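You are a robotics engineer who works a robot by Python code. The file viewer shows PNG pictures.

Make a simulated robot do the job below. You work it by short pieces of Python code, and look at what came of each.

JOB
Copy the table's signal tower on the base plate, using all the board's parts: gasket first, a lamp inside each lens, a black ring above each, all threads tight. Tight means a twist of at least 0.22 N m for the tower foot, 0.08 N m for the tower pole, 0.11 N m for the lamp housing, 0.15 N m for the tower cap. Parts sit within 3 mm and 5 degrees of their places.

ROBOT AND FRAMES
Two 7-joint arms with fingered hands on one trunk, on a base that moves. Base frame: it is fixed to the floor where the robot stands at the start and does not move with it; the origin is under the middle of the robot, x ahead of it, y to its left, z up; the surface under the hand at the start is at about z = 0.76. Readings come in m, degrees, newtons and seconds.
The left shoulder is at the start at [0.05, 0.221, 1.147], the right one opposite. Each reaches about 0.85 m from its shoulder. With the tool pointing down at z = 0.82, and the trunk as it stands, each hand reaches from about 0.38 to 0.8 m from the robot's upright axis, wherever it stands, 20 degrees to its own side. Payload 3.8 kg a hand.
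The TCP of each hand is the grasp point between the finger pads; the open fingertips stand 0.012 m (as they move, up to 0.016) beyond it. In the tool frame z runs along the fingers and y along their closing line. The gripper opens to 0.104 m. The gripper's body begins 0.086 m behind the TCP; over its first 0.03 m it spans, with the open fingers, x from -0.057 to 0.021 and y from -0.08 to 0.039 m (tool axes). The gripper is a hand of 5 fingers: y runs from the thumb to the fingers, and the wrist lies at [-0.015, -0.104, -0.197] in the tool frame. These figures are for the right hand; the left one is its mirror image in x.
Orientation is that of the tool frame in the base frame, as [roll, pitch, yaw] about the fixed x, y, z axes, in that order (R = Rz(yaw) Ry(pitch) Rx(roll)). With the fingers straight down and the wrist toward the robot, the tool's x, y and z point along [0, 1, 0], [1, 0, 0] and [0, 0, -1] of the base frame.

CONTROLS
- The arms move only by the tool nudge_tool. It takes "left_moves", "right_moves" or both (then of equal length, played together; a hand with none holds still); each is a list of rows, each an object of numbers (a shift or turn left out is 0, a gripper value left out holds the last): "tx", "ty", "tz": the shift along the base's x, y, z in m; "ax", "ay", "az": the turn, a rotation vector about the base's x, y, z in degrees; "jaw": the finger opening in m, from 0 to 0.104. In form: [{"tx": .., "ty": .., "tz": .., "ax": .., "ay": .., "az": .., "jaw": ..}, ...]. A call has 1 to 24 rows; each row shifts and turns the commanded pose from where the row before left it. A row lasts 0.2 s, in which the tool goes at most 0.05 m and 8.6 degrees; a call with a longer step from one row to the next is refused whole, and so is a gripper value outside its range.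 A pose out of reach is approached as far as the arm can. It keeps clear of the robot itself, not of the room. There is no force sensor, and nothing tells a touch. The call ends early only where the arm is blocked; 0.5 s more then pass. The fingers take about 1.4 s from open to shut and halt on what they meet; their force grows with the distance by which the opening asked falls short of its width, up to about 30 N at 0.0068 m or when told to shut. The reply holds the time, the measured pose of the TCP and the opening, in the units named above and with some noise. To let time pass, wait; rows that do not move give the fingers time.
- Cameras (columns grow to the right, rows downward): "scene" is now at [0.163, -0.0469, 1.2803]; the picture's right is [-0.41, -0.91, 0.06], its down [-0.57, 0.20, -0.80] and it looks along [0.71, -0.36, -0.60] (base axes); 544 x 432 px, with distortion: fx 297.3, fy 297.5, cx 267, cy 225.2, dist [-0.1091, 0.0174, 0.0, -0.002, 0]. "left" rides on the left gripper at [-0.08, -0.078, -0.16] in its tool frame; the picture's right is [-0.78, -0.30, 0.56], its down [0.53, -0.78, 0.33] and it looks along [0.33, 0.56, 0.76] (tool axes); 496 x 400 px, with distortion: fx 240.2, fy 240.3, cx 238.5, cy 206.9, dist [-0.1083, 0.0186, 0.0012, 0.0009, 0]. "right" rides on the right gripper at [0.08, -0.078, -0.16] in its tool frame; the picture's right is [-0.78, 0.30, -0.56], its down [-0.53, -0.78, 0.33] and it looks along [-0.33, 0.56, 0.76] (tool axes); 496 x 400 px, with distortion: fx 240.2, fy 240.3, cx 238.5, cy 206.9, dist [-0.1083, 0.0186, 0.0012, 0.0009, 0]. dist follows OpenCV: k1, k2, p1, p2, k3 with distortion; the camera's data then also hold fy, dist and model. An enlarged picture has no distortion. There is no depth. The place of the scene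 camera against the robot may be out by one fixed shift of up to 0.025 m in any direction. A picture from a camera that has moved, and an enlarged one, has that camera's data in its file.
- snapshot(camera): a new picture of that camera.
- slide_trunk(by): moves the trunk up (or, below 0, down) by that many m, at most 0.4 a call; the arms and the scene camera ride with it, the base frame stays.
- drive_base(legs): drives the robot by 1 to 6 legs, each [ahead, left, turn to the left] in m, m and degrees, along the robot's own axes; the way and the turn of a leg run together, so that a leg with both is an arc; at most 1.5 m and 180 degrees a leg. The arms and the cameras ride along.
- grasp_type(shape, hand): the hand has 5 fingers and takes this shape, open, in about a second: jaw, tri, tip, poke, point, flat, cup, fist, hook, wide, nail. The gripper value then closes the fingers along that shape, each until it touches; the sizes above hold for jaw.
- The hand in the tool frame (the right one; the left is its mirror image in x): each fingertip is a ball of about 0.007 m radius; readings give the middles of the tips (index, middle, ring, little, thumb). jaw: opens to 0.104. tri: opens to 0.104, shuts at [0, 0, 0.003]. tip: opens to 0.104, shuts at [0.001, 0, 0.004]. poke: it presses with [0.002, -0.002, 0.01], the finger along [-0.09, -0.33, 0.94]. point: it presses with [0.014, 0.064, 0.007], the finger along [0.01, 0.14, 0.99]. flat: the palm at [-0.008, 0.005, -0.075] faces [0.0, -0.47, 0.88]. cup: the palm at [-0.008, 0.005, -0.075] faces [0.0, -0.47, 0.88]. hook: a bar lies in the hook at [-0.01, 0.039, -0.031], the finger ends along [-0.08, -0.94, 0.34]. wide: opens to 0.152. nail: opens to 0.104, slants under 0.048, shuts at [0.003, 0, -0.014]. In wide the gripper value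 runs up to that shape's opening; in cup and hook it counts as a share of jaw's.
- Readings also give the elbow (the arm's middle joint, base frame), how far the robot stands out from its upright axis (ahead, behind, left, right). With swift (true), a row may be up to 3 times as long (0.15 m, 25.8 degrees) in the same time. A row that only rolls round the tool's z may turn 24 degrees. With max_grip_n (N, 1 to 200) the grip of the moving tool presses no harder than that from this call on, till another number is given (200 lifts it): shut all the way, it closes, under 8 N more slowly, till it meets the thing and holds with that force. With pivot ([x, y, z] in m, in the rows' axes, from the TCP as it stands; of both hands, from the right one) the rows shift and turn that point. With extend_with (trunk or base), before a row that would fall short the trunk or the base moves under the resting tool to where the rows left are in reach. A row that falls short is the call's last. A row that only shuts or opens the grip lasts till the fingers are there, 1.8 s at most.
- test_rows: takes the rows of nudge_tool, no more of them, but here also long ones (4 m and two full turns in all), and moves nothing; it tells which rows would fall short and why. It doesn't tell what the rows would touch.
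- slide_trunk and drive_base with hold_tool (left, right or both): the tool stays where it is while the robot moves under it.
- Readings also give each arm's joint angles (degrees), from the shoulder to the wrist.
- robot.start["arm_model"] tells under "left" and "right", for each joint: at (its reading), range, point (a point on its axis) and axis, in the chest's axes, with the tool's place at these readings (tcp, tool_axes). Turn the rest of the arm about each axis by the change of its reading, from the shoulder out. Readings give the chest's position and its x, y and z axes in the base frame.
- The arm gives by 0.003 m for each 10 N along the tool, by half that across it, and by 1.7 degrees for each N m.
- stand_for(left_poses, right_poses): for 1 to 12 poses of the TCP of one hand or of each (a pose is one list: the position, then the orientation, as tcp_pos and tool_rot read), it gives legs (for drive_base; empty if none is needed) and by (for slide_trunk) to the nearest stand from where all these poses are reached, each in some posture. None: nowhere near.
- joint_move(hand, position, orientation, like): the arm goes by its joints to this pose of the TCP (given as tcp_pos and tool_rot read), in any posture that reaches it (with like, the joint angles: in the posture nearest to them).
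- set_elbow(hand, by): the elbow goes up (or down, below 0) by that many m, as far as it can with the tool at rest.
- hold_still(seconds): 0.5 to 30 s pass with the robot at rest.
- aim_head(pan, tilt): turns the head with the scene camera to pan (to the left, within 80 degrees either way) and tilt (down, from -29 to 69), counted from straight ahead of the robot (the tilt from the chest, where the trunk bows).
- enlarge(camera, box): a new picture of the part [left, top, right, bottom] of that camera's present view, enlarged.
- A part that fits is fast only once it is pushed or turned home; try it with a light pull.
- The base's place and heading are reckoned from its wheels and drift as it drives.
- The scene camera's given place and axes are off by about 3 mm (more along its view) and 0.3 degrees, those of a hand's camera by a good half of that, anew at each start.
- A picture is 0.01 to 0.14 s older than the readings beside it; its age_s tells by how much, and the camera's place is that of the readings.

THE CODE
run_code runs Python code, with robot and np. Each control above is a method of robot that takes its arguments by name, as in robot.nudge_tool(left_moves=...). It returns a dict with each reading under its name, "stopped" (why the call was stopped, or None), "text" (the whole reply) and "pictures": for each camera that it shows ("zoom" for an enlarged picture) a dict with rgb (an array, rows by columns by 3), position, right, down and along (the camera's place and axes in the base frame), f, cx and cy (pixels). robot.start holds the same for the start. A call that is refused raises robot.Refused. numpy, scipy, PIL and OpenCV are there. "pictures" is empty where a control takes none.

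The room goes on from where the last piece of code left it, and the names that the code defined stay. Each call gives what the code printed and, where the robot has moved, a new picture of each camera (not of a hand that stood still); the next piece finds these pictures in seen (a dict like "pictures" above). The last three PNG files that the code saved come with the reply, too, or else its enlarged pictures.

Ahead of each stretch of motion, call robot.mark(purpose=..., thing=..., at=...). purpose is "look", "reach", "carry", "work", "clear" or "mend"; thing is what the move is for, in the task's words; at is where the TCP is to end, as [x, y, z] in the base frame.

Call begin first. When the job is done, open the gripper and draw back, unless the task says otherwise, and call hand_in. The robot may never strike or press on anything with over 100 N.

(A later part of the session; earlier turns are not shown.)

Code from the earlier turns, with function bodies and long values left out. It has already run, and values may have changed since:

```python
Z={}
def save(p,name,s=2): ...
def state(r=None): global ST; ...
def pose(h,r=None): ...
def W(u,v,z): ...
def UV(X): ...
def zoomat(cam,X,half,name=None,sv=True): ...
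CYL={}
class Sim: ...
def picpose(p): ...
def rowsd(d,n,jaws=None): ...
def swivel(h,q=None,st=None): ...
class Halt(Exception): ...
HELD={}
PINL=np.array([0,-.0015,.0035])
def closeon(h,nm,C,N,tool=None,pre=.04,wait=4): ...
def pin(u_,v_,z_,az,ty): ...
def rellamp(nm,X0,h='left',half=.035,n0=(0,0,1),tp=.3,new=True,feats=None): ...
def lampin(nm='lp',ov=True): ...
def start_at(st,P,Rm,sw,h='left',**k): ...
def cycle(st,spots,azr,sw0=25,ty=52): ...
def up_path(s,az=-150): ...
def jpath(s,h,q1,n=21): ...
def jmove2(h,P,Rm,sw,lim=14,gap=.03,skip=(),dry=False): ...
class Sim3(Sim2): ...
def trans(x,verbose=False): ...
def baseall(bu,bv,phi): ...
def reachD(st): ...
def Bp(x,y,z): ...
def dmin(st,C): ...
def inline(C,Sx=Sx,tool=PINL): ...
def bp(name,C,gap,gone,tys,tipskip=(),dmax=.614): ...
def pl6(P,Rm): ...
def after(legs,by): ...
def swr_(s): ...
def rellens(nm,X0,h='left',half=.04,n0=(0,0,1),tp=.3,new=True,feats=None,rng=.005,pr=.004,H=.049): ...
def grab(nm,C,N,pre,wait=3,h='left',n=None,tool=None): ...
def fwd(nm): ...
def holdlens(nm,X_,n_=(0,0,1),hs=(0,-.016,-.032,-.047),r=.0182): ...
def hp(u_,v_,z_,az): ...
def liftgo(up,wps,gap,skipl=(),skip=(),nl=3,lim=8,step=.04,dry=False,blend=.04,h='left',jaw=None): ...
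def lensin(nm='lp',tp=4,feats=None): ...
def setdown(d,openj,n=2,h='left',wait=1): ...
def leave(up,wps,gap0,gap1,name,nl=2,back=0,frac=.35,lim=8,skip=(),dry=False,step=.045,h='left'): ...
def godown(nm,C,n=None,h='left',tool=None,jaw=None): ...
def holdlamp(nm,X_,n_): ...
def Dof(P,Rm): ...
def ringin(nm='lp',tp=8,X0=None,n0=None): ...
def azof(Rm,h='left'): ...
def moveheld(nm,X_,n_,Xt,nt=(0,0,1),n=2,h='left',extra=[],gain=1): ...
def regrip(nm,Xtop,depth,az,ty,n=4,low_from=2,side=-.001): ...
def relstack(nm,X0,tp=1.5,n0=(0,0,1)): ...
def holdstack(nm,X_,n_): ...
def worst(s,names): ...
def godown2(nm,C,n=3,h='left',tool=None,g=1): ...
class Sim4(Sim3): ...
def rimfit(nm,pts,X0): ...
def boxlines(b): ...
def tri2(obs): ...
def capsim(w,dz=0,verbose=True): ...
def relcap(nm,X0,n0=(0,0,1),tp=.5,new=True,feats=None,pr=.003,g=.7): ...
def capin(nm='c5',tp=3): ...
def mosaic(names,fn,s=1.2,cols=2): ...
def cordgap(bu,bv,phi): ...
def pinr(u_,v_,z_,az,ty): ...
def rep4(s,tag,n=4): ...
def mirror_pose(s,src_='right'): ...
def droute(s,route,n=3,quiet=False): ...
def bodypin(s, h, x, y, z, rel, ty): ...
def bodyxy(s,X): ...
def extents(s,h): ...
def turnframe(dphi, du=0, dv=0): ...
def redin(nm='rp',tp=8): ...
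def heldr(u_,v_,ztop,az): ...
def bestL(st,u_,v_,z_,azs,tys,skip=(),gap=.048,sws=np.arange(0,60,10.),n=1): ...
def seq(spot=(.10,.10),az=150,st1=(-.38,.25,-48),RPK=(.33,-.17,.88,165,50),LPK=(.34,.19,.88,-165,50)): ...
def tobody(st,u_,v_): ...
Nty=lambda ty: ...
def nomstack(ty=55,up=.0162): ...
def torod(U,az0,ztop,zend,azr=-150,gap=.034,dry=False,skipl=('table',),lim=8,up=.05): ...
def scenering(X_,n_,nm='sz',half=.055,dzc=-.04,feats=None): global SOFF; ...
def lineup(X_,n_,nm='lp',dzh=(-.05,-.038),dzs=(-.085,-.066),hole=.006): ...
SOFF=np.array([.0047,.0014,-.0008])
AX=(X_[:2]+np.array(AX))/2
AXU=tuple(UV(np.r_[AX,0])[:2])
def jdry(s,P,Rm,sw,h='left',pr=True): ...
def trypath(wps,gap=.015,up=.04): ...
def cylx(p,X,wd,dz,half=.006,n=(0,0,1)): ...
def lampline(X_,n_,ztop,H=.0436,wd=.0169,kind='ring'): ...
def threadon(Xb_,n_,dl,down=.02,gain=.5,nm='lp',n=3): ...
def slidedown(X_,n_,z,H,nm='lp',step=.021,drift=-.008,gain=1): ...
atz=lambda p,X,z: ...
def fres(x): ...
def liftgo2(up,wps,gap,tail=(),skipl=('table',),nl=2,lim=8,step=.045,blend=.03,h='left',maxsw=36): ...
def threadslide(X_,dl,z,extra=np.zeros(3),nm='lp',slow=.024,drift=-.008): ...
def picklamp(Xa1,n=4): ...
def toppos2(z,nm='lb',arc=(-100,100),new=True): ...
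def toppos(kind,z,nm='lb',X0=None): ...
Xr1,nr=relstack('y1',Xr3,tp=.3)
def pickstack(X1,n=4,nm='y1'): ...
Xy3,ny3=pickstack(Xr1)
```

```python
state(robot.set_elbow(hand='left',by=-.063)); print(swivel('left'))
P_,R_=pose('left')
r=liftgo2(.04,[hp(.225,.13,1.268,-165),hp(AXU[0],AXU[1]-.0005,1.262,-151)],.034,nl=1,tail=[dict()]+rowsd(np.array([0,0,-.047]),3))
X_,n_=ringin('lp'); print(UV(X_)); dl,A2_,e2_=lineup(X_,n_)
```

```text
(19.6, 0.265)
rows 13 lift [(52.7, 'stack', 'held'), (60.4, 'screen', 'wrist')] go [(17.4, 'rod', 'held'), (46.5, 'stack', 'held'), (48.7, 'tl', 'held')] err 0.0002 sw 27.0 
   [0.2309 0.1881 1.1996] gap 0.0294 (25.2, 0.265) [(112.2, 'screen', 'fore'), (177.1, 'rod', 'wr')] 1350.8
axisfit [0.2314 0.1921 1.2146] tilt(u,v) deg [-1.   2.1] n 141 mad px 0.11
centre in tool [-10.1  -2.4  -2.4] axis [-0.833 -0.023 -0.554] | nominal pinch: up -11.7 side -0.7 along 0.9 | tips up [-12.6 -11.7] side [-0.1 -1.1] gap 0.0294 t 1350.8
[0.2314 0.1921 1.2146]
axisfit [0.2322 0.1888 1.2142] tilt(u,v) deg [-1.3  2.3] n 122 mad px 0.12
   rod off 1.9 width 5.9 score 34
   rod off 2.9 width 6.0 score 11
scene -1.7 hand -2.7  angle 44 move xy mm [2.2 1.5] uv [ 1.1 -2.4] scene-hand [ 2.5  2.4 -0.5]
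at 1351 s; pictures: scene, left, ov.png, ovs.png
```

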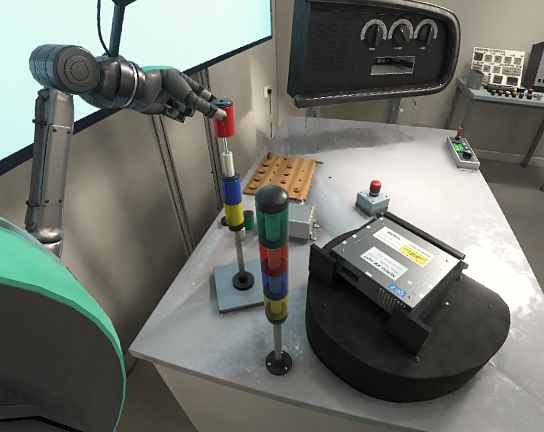

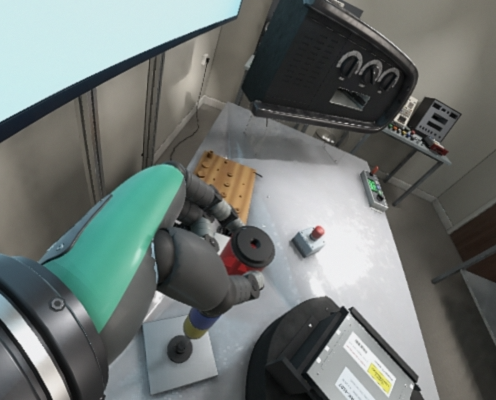

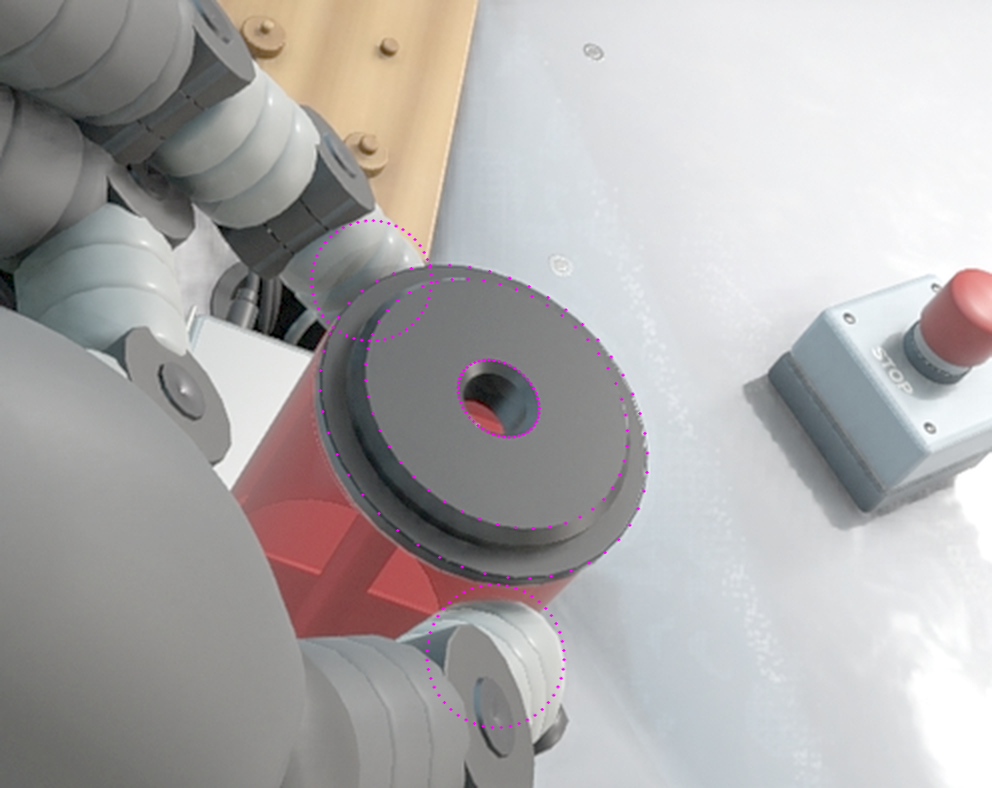

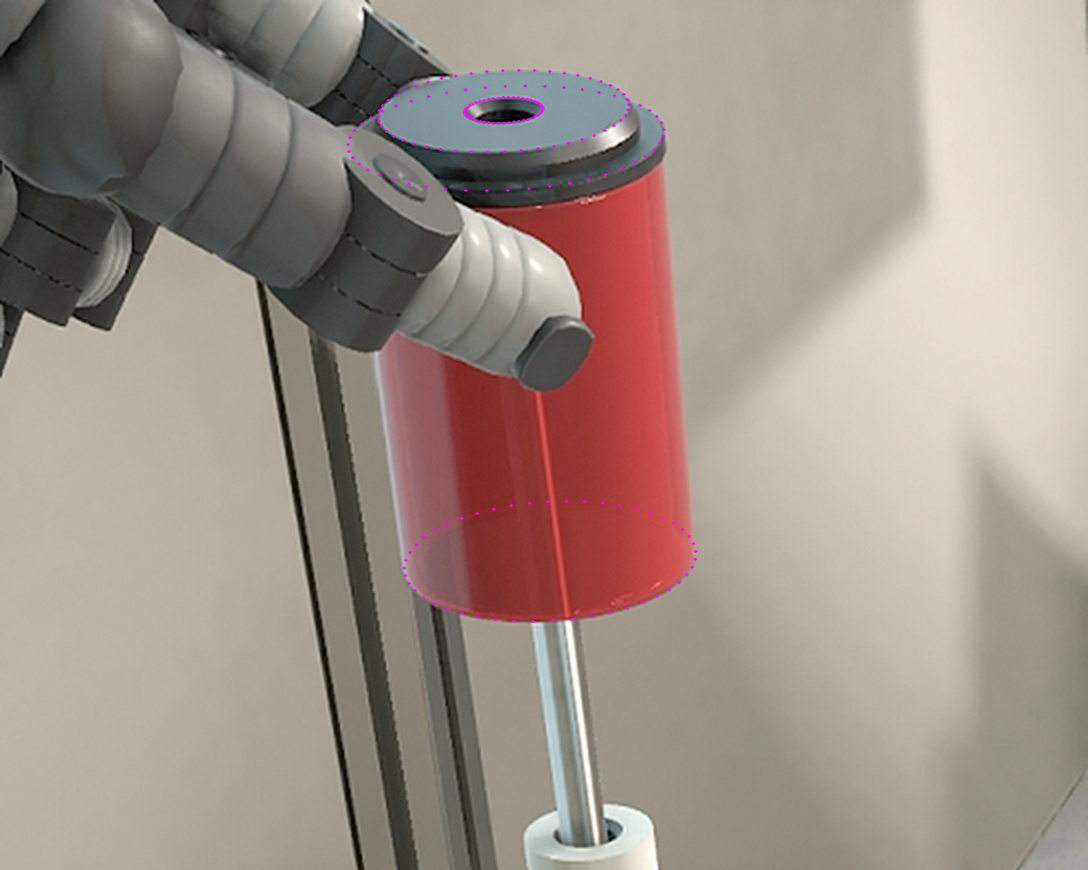

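```python
r=moveheld('lp',X_-n_*.006,n_,X_-n_*.006+dl+[0,0,-.010],n=2)
X_,n_=ringin('lp'); print(UV(X_)); dl,A2_,e2_=lineup(X_,n_)
if np.linalg.norm(dl)<.0012 and n_[2]>.9998:
    r=threadslide(X_,dl*.8,1.142,drift=-.003)
    X_,n_=ringin('lp'); print(UV(X_)); Xs,ns=scenering(X_,n_,dzc=-.035,half=.05); save(Z['sz'],'sz.png')
```

```text
1351.7 gap 0.0294 None
axisfit [0.2341 0.1897 1.206 ] tilt(u,v) deg [ 1.5 -1.2] n 144 mad px 0.14
centre in tool [-10.7  -2.1  -2.5] axis [-0.829  0.006 -0.559] | nominal pinch: up -12.3 side -1.0 along 0.6 | tips up [-12.5 -11.6] side [-0.8 -0.9] gap 0.0294 t 1351.7
[0.2341 0.1897 1.206 ]
axisfit [0.236  0.1854 1.2041] tilt(u,v) deg [ 1.2 -1.2] n 121 mad px 0.11
   rod off 1.3 width 5.8 score 30
   rod off -0.3 width 6.1 score 3
scene -1.3 hand 0.2  angle 48 move xy mm [-1.3  1.4] uv [-1.8 -0.6] scene-hand [ 3.9  2.8 -1.8]
at 1352 s; pictures: scene, left, ov.png, ovs.png
```

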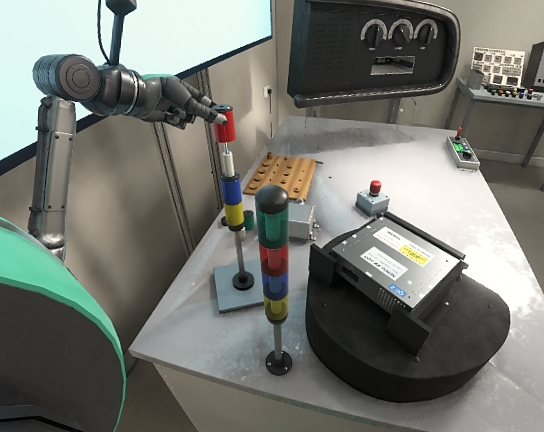

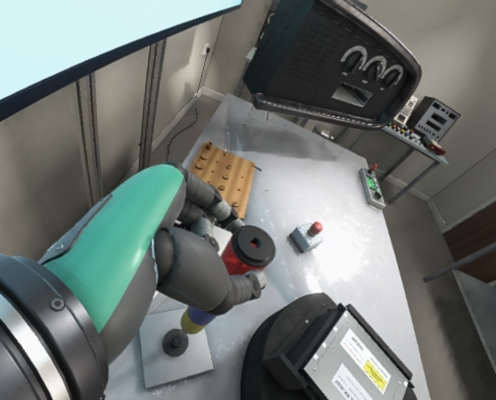

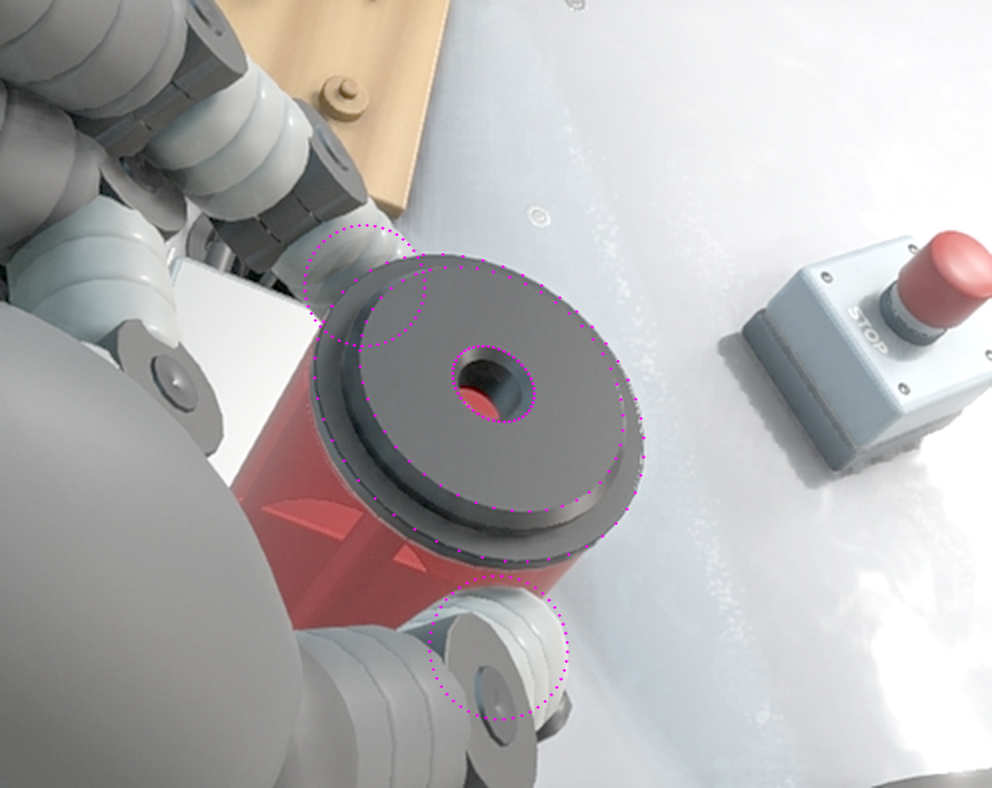

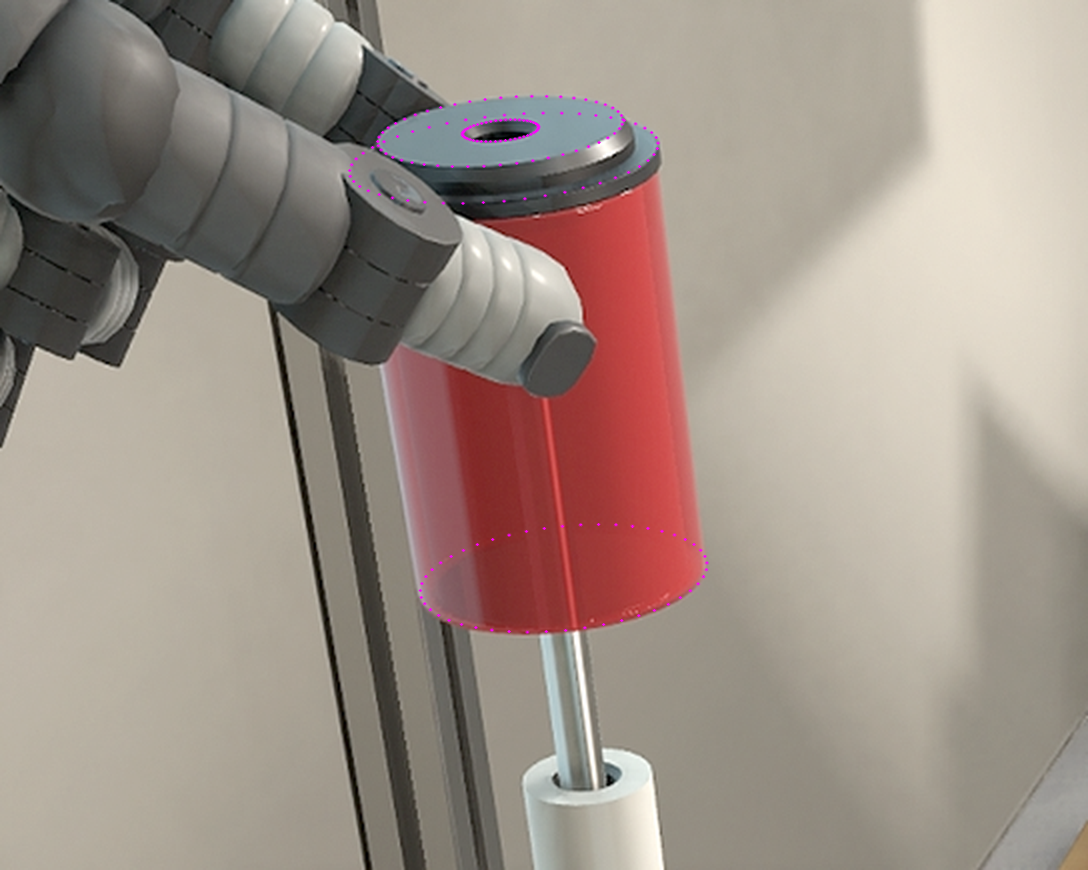

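```python
r=threadon(X_-n_*.006,n_,dl*.85,down=.027,gain=.6,n=4)
X_,n_=ringin('lp'); print(UV(X_)); Xs,ns=scenering(X_,n_,dzc=-.035,half=.05); save(Z['sz'],'sz.png')
```

```text
1353.2 gap 0.0294 None
axisfit [0.2338 0.1886 1.178 ] tilt(u,v) deg [ 0.8 -0.2] n 138 mad px 0.14
centre in tool [-10.7  -2.5  -2.5] axis [-0.832  0.006 -0.555] | nominal pinch: up -12.3 side -0.9 along 1.0 | tips up [-12.5 -11.6] side [-0.7 -0.9] gap 0.0294 t 1353.2
[0.2338 0.1886 1.178 ]
axisfit [0.234  0.1854 1.1775] tilt(u,v) deg [ 0.5 -0. ] n 114 mad px 0.15
at 1353 s; pictures: scene, left, ov.png, sz.png
```

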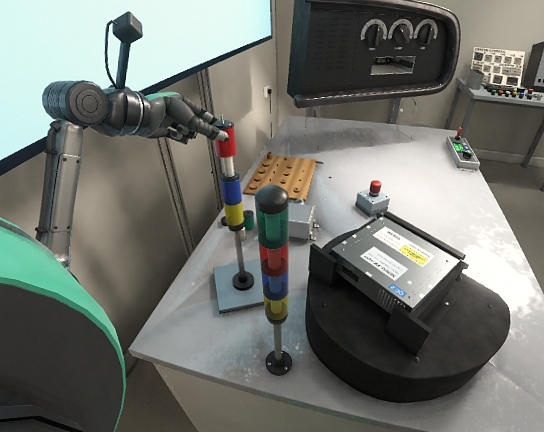

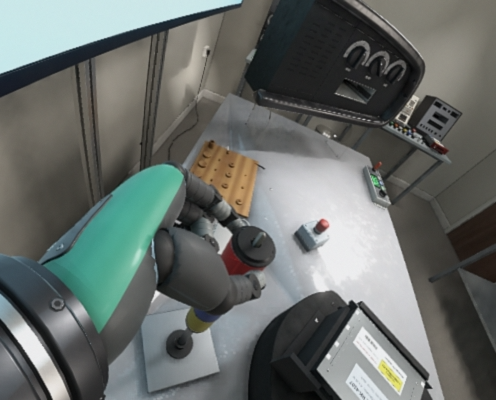

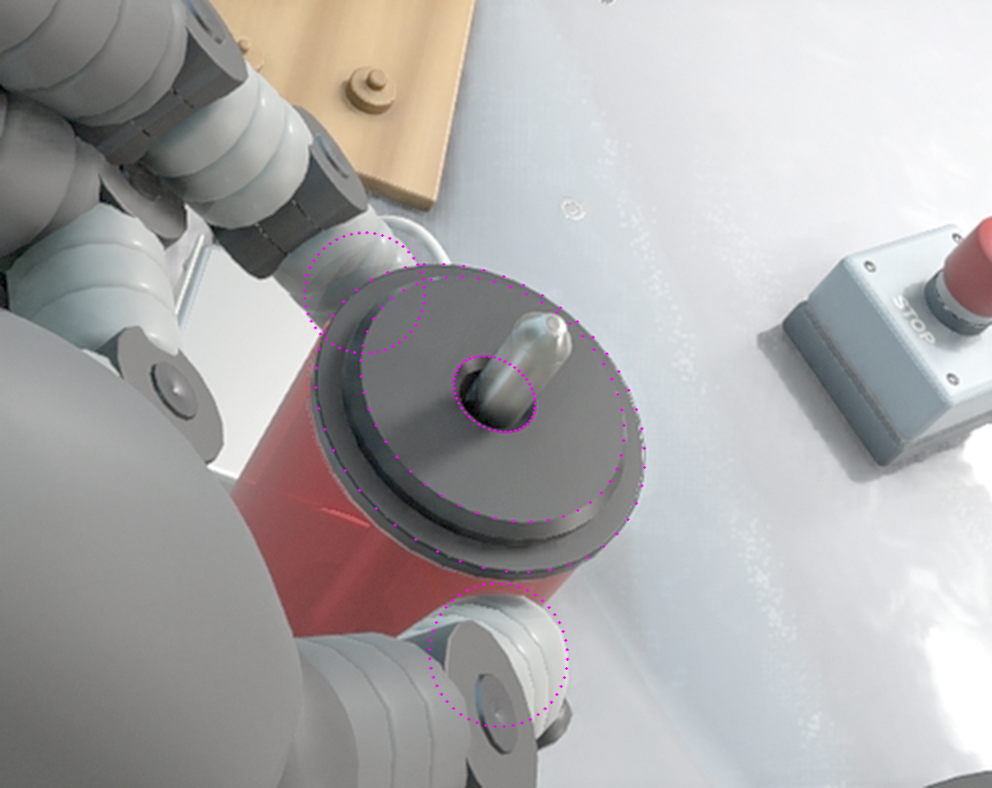

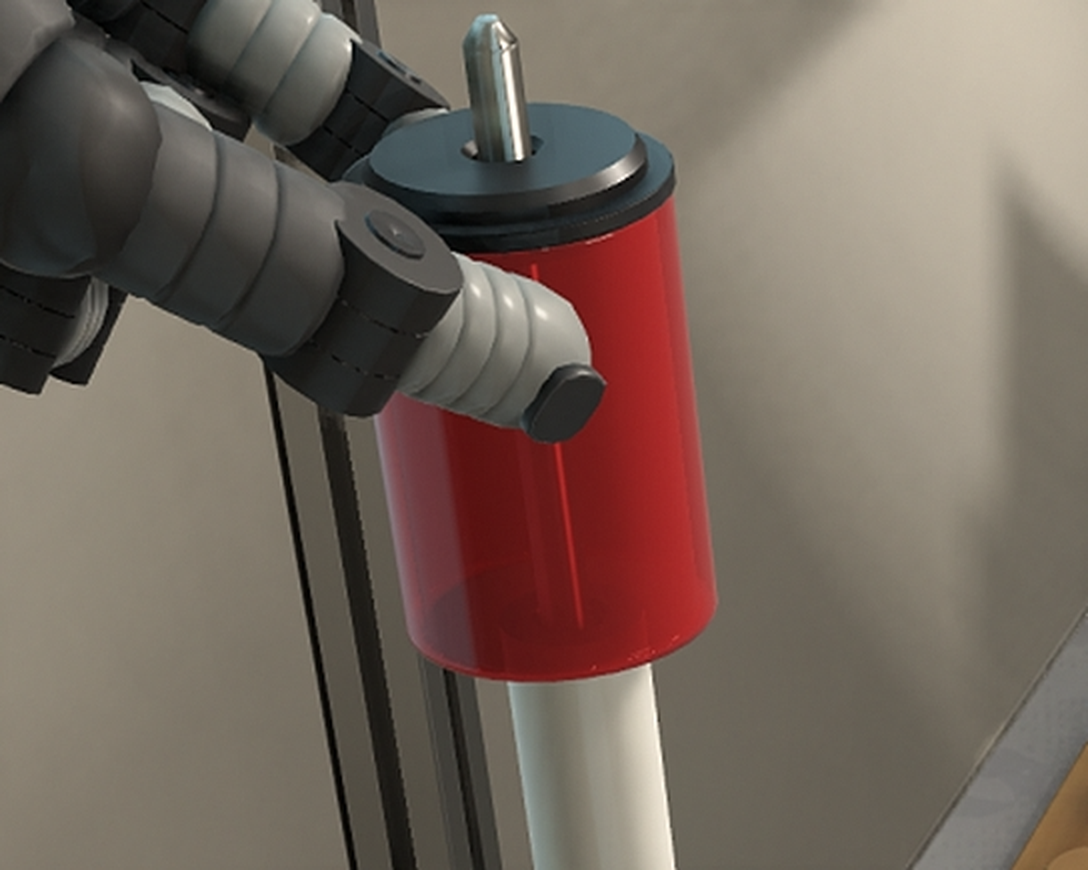

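```python
P_,R_=picpose('lp'); d=-R_[:,1]*.0007+fwd('lp')*.0004
r=moveheld('lp',X_,n_,np.r_[X_[:2],1.139]+d*[1,1,0],n=3,gain=.6)
X_,n_=ringin('lp'); print(UV(X_)); Xs,ns=scenering(X_,n_,dzc=-.035,half=.05); save(Z['sz'],'sz.png')
```

```text
1354.2 gap 0.0294 None
axisfit [0.233  0.1894 1.137 ] tilt(u,v) deg [ 0.3 -0.3] n 128 mad px 0.16
centre in tool [-10.6  -2.5  -3. ] axis [-0.83   0.009 -0.558] | nominal pinch: up -12.5 side -0.5 along 1.0 | tips up [-12.6 -11.8] side [-0.3 -0.5] gap 0.0294 t 1354.2
[0.233  0.1894 1.137 ]
axisfit [0.2335 0.1866 1.1374] tilt(u,v) deg [-0.1 -0.2] n 114 mad px 0.18
at 1354 s; pictures: scene, left, ov.png, sz.png
```

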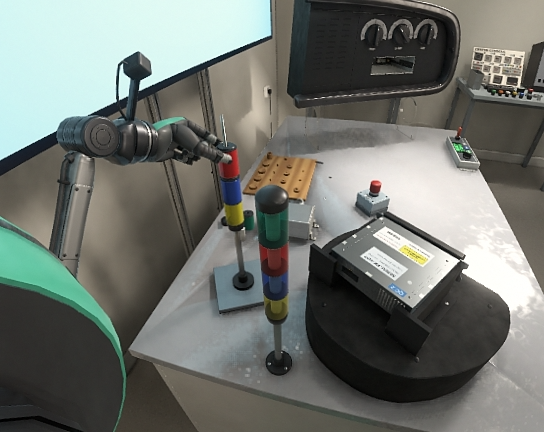

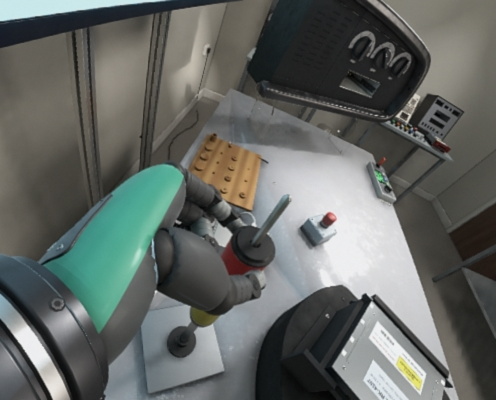

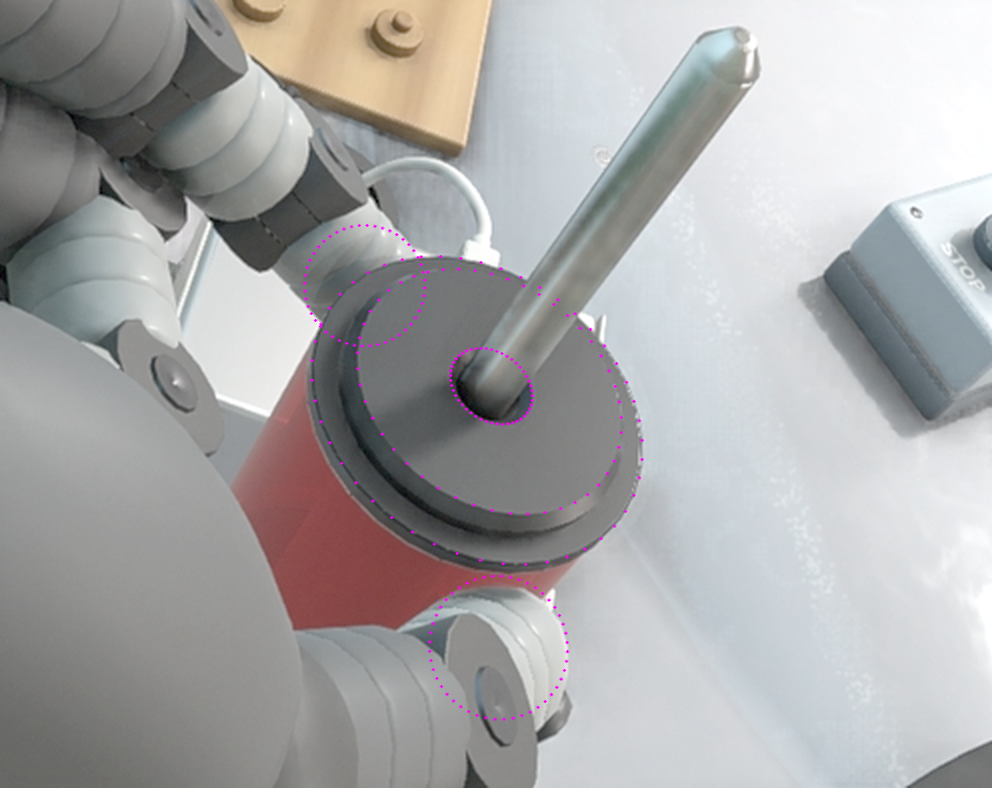

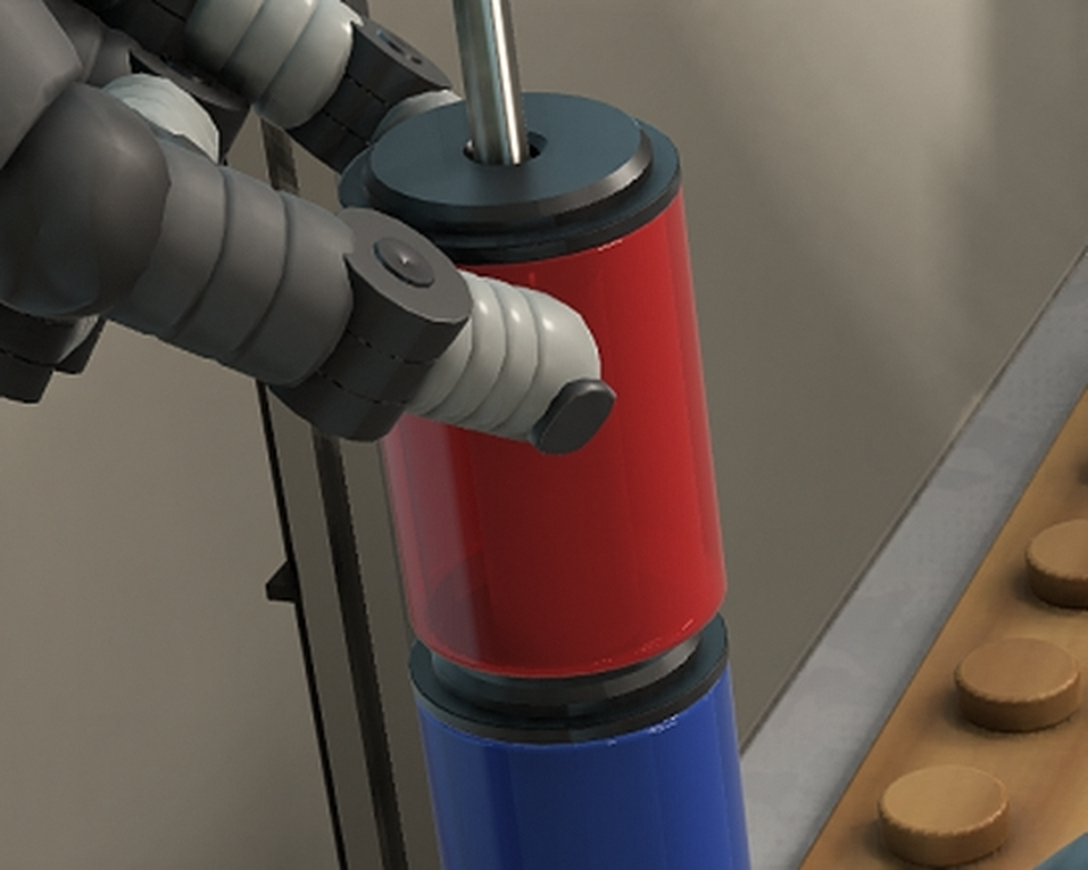

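```python
d=-fwd('lp')*.0006
rows=rowsd(np.array([0,0,-.0062]),2); rows[0]['tx']=float(d[0]); rows[0]['ty']=float(d[1])
r=robot.nudge_tool(left_moves=rows); state(r)
X_,n_=ringin('lp'); print(UV(X_)); Xs,ns=scenering(X_,n_,dzc=-.035,half=.05); save(Z['sz'],'sz.png')
```

```text
axisfit [0.2334 0.1902 1.1324] tilt(u,v) deg [ 0.4 -0.1] n 128 mad px 0.17
centre in tool [-10.7  -2.4  -2.9] axis [-0.832  0.009 -0.555] | nominal pinch: up -12.5 side -0.6 along 0.9 | tips up [-12.6 -11.8] side [-0.3 -0.5] gap 0.0294 t 1354.9
[0.2334 0.1902 1.1324]
axisfit [0.2344 0.1858 1.1316] tilt(u,v) deg [-0.3 -0.1] n 120 mad px 0.20
at 1355 s; pictures: scene, left, ov.png, sz.png
```

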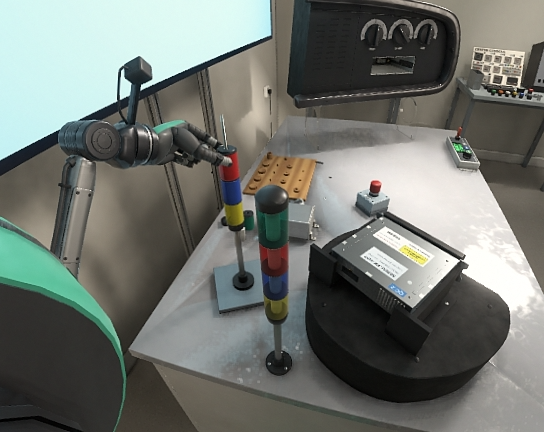

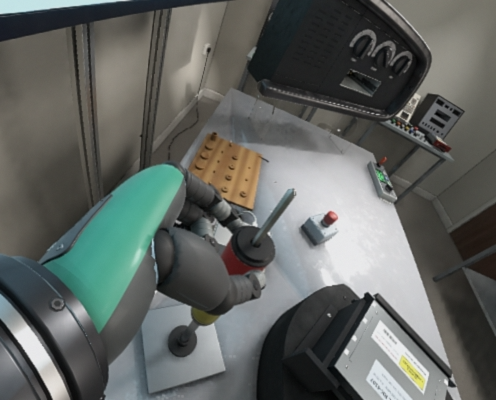

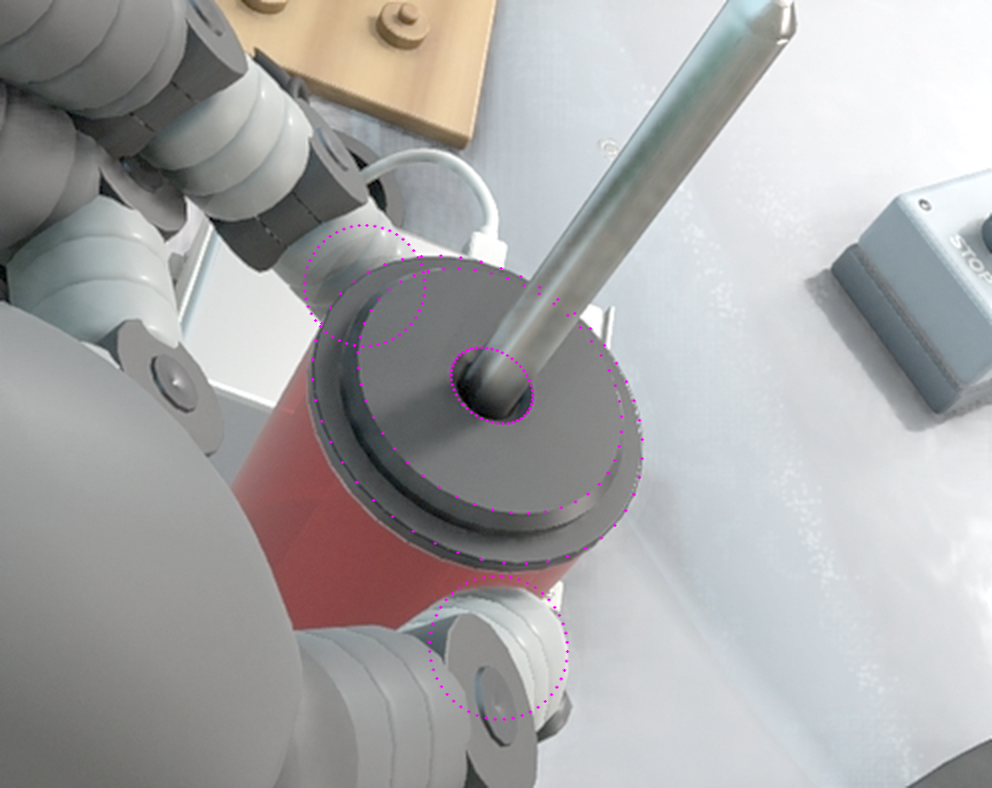

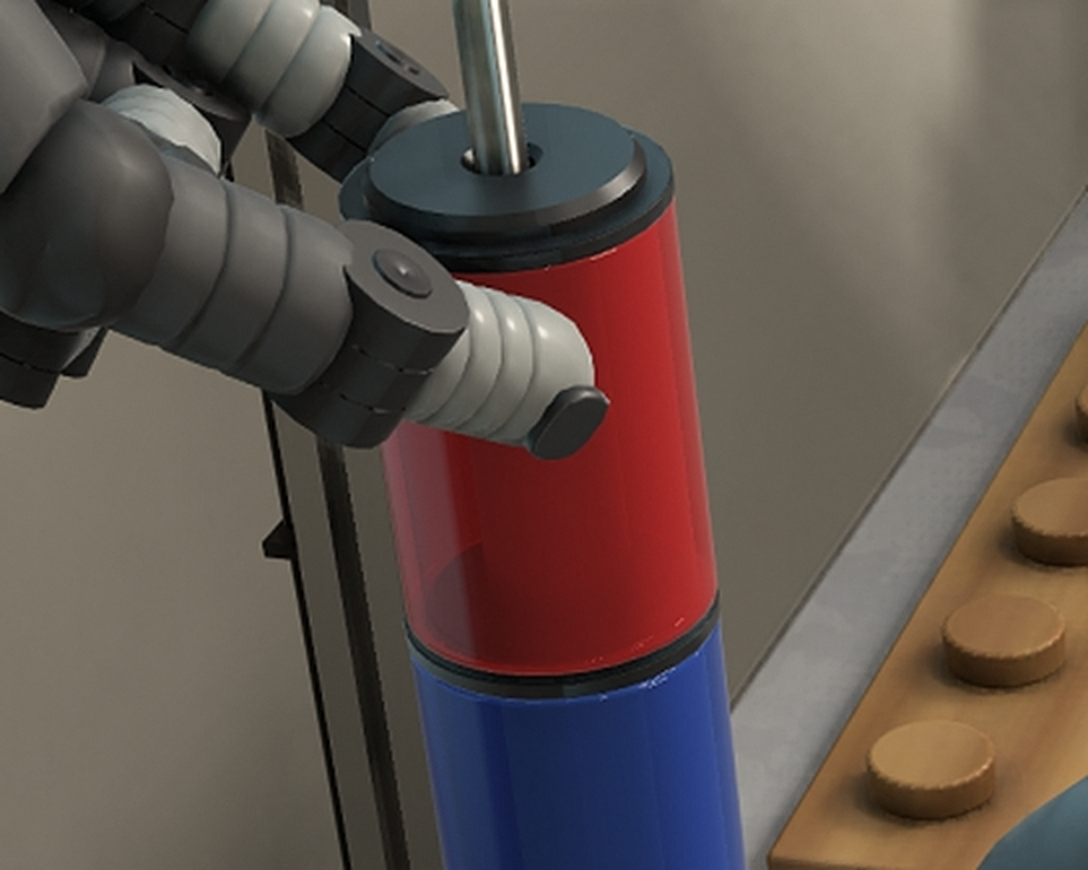

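```python
robot.mark(purpose='clear',thing='red lens',at=[float(x) for x in W(.19,.145,1.116)])
r=robot.nudge_tool(left_moves=[dict(jaw=.047)]); state(r); HELD.clear()
CYL['stack']=(AXU[0],AXU[1],.0185,.95,1.1325); CYL.pop('tl'); TOW=('rod','stack','housing','pole')
Xa=W(*CYL['lampc'][:2],.8058)
robot.mark(purpose='reach',thing='lamp',at=[float(x) for x in Xa-[0,0,.011]])
wps=[pin(.24,.085,1.0,-158,54),pin(.365,.105,.87,-160,53),pin(*CYL['lampc'][:2],.832,-160,53)]
s=leave(0.0,wps,.047,.030,TOW,nl=2,back=.045,frac=.3,dry=True); s.skip=('lampc',); s.gap=.03; s.worst={}; s.arms('dn',left=[pin(*CYL['lampc'][:2],.794,-160,53)]); rep4(s,'down',4)
r=leave(0.0,wps,.047,.030,TOW,nl=2,back=.045,frac=.3,lim=15)
Xa1,na=rellamp('a1',Xa,tp=.05)
```

```text
rows 12 lift [(75.8, 'screen', 'wrist'), (160.7, 'model', 'thumb')] go [(19.7, 'green', 'tip'), (24.8, 'lampc', 'tip'), (29.4, 'stack', 'tip')] err 0.0002 q [ 17.  22.  31.  66.  48. -35.  22.] jm 45.0 sw 12.6 
down err 0.0002 [(19.6, 'green', 'l', 'tip'), (20.5, 'table', 'l', 'little'), (41.5, 'housing', 'l', 'cam'), (42.7, 'stack', 'l', 'cam')] self {'l': 118.6, 'r': 24.8} sw 12.7 35.7 L [0.4  0.12 0.8 ] [ 19.  22.  30.  57.  56. -30.  12.] R [-0.1   0.69  0.84]
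rows 12 lift [(75.8, 'screen', 'wrist'), (160.7, 'model', 'thumb')] go [(19.7, 'green', 'tip'), (24.8, 'lampc', 'tip'), (29.4, 'stack', 'tip')] err 0.0002 q [ 17.  22.  31.  66.  48. -35.  22.] jm 45.0 sw 12.6 
   [0.3947 0.1228 0.8331] q [17.0, 21.5, 31.6, 64.9, 49.0, -35.1, 20.9] gap 0.0315 (12.6, 0.141) [(70.8, 'housing', 'wr'), (70.8, 'stack', 'wr')] 1359.5
axisfit [0.3986 0.1279 0.8073] tilt(u,v) deg [-0.  0.] n 117 mad px 0.13
top in tool [17.7 -2.2 20.6] axis [-0.803 -0.002 -0.597] | nominal pinch: up 24.4 side -3.2 along 0.7 | tips up [24.1 24.3] side [-2.8 -2.5] gap 0.0315 t 1359.5
at 1359 s; pictures: scene, left, ov.png
```

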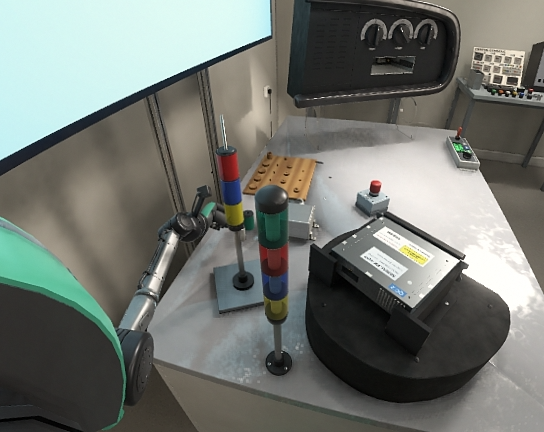

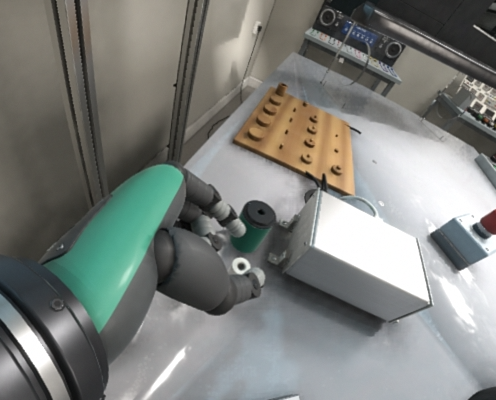

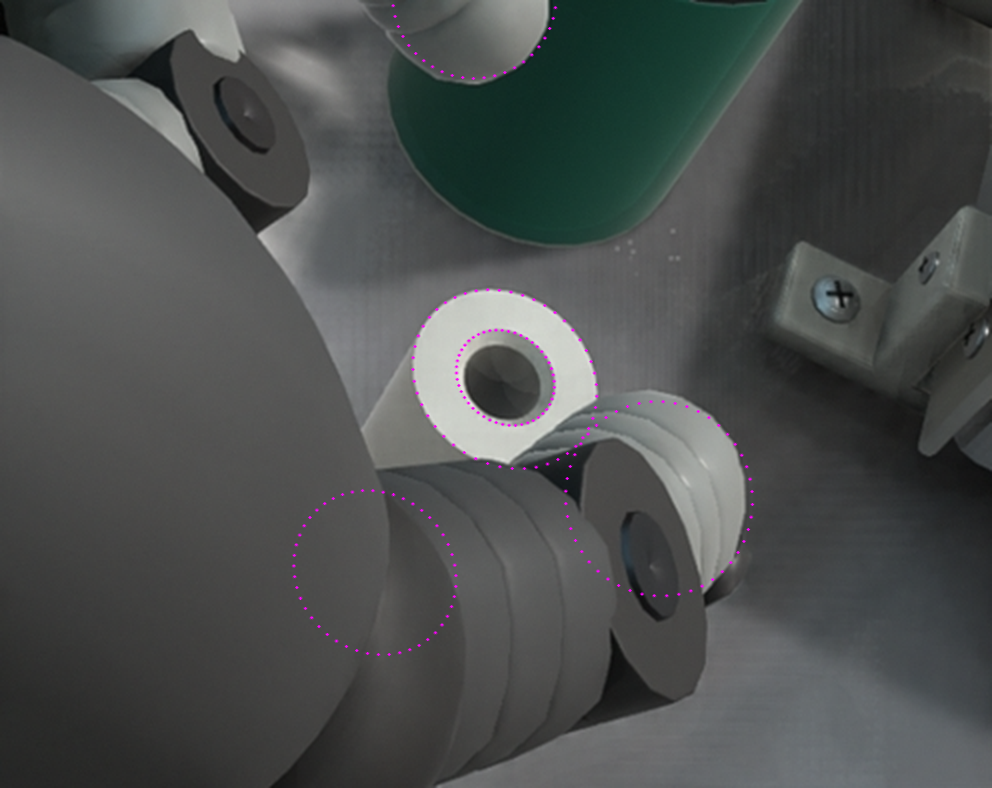

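```python
Xa3,na3=picklamp(Xa1)
holdlamp('a3',Xa3,[0,0,1.]); CYL.pop('lampc')
trypath([(.32,.105,1.06,-158),(.265,.15,1.258,-154),(*AXU,1.25,-151)])
trypath([(.30,.10,1.06,-158),(.25,.14,1.258,-154),(*AXU,1.25,-151)])
```

```text
shift [ -0.7  -3.8 -34.9]
1360.7 None [(73.6, 'stack', 'wr'), (74.2, 'housing', 'wr')]
axisfit [0.3984 0.1281 0.805 ] tilt(u,v) deg [-0.   0.1] n 132 mad px 0.08
top in tool [-5.4 -0.3 -3.4] axis [-0.803 -0.004 -0.596] | nominal pinch: up -8.4 side 2.3 along -1.2 | tips up [-8.8 -8.5] side [2.7 3.1] gap 0.0315 t 1360.7
shift [ 0.7  1.7 -3.6]
1362.6 0.0091 [[-0.0008, 0.0121, 0.0045], [-0.0001, -0.0153, 0.0036], [0.009, -0.0032, -0.0522]] None
axisfit [0.3973 0.1313 0.8055] tilt(u,v) deg [-0.4  0.7] n 130 mad px 0.09
top in tool [-10.1  -3.3  -1.8] axis [-0.805 -0.016 -0.593] | nominal pinch: up -11.3 side -1.7 along 1.8 | tips up [-11.5 -11.1] side [-0.4 -1.5] gap 0.0091 t 1362.6
 err 0.0000 [(14.0, 'rod', 'l', 'held'), (40.4, 'stack', 'l', 'cam'), (43.0, 'green', 'l', 'tip')] self {'l': 115.7, 'r': 24.8} sw 18.7 35.7 L [0.23 0.18 1.24] [ 22.  43.  40. 125.  52. -98.  68.] R [-0.1   0.69  0.84]
 err 0.0000 [(14.0, 'rod', 'l', 'held'), (40.1, 'stack', 'l', 'cam'), (44.6, 'green', 'l', 'tip')] self {'l': 114.9, 'r': 24.8} sw 21.8 35.7 L [0.23 0.18 1.24] [ 19.  45.  40. 125.  54. -96.  69.] R [-0.1   0.69  0.84]
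at 1363 s; pictures: scene, left, ov.png
```

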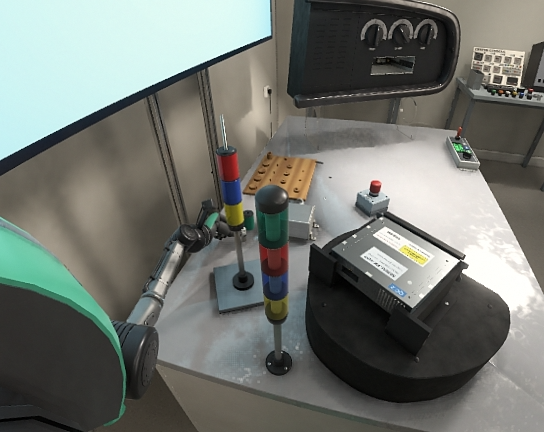

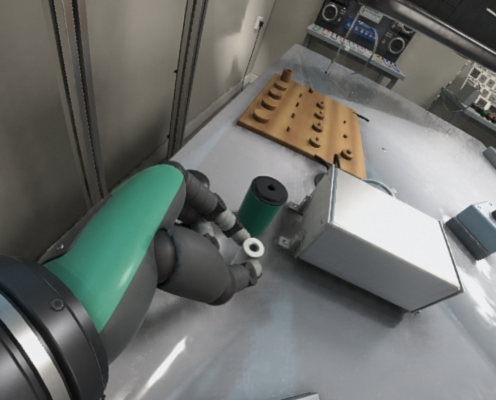

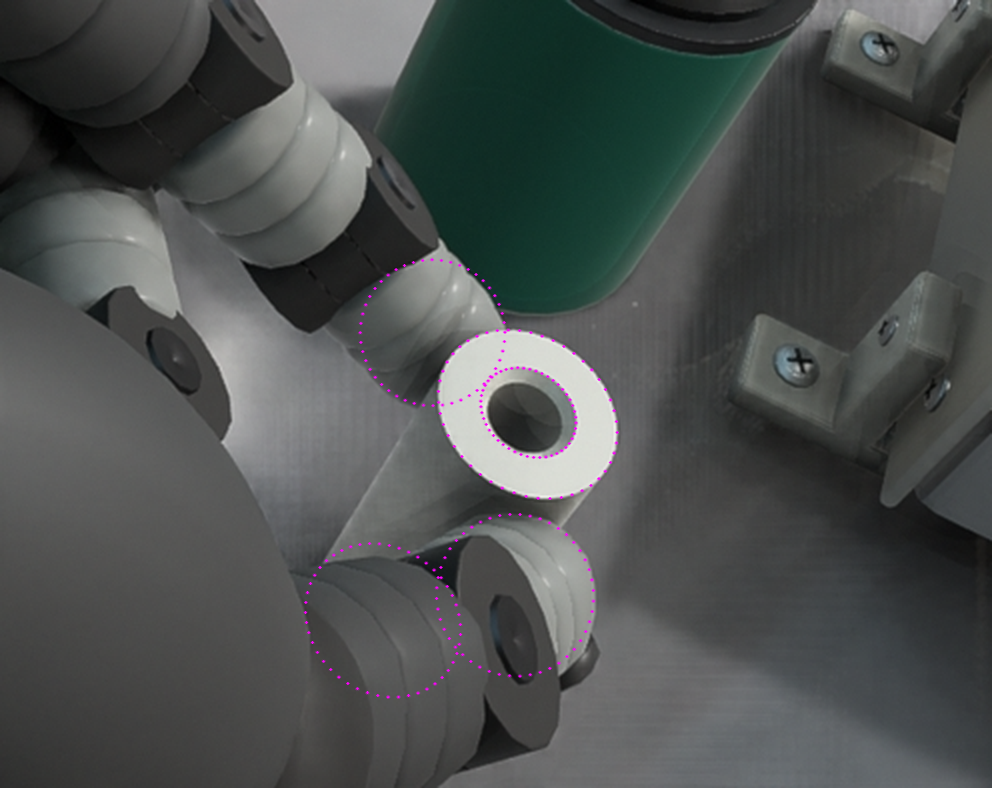

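```python
P_,R_=picpose('a3'); d=fwd('a3')*.0022-R_[:,1]*.0008
r=robot.nudge_tool(left_moves=[dict(jaw=.021),dict(tx=float(d[0]),ty=float(d[1])),dict(),dict(jaw=0.),dict(),dict(),dict()],max_grip_n=3); state(r)
Xa3,na3=rellamp('a3',Xa3,tp=3); holdlamp('a3',Xa3,[0,0,1.])
```

```text
axisfit [0.3985 0.1297 0.8054] tilt(u,v) deg [ 1.7 -1.1] n 134 mad px 0.12
top in tool [-8.4 -1.  -5.4] axis [-0.803  0.032 -0.595] | nominal pinch: up -12.1 side 2.2 along -0.5 | tips up [-12.  -12.2] side [1.9 1.3] gap 0.0103 t 1365.6
at 1366 s; pictures: scene, left, ov.png
```

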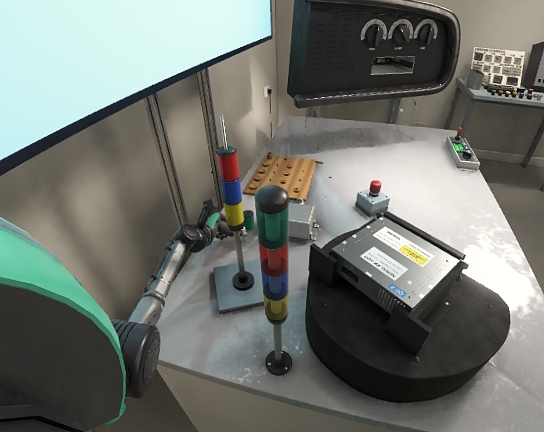

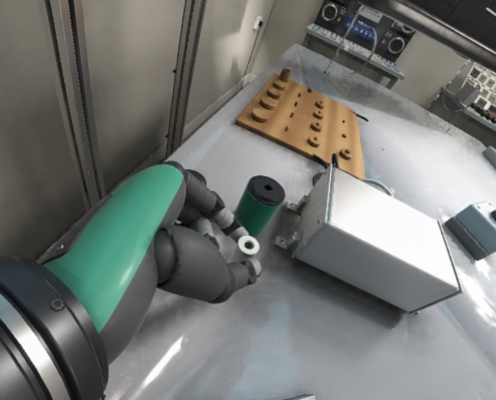

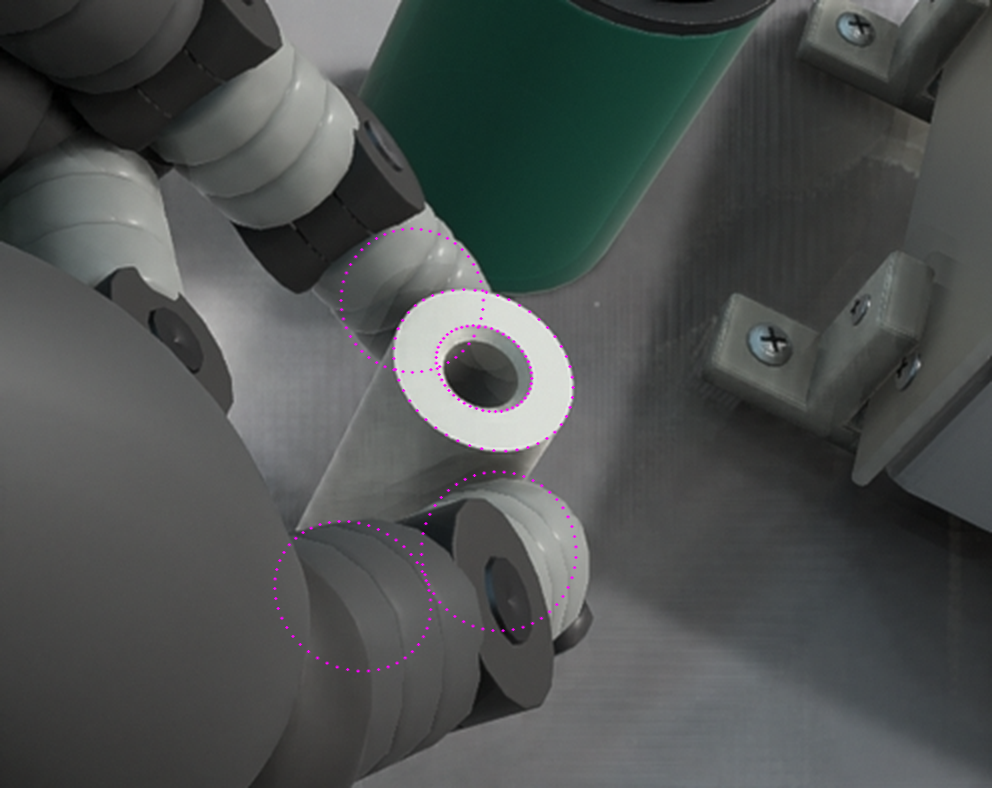

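```python
holdlamp('a3',Xa3,(na3+np.array([0,0,1.]))/np.linalg.norm(na3+np.array([0,0,1.])))
robot.mark(purpose='carry',thing='lamp',at=[float(x) for x in W(*AXU,1.164)])
r=liftgo2(.04,[hp(.31,.10,1.06,-158),hp(.26,.145,1.258,-154),hp(AXU[0]+.001,AXU[1],1.247,-151)],.015)
X_,n_=lampin('lp'); print(UV(X_)); zoomat('left',np.r_[AX,1.09],.05,'lb'); zoomat('scene',X_+SOFF-[0,0,.055],.055,'sz')
```

```text
rows 15 lift [(22.3, 'green', 'index'), (38.9, 'housing', 'cam')] go [(11.1, 'rod', 'held'), (39.6, 'stack', 'cam'), (43.0, 'green', 'tip')] err 0.0000 sw 20.0 
   [0.2351 0.1862 1.2386] gap 0.0099 (20.2, 0.26) [(112.9, 'screen', 'fore'), (191.2, 'model', 'shoulder')] 1369.3
axisfit [0.2353 0.1879 1.2485] tilt(u,v) deg [ 1.4 -0.5] n 137 mad px 0.16
top in tool [-8.3 -0.6 -5. ] axis [-0.805  0.042 -0.592] | nominal pinch: up -11.8 side 1.9 along -0.9 | tips up [-11.6 -12.1] side [1.7 1.1] gap 0.0099 t 1369.3
[0.2353 0.1879 1.2485]
at 1369 s; pictures: scene, left, ov.png, lb.png, sz.png
```

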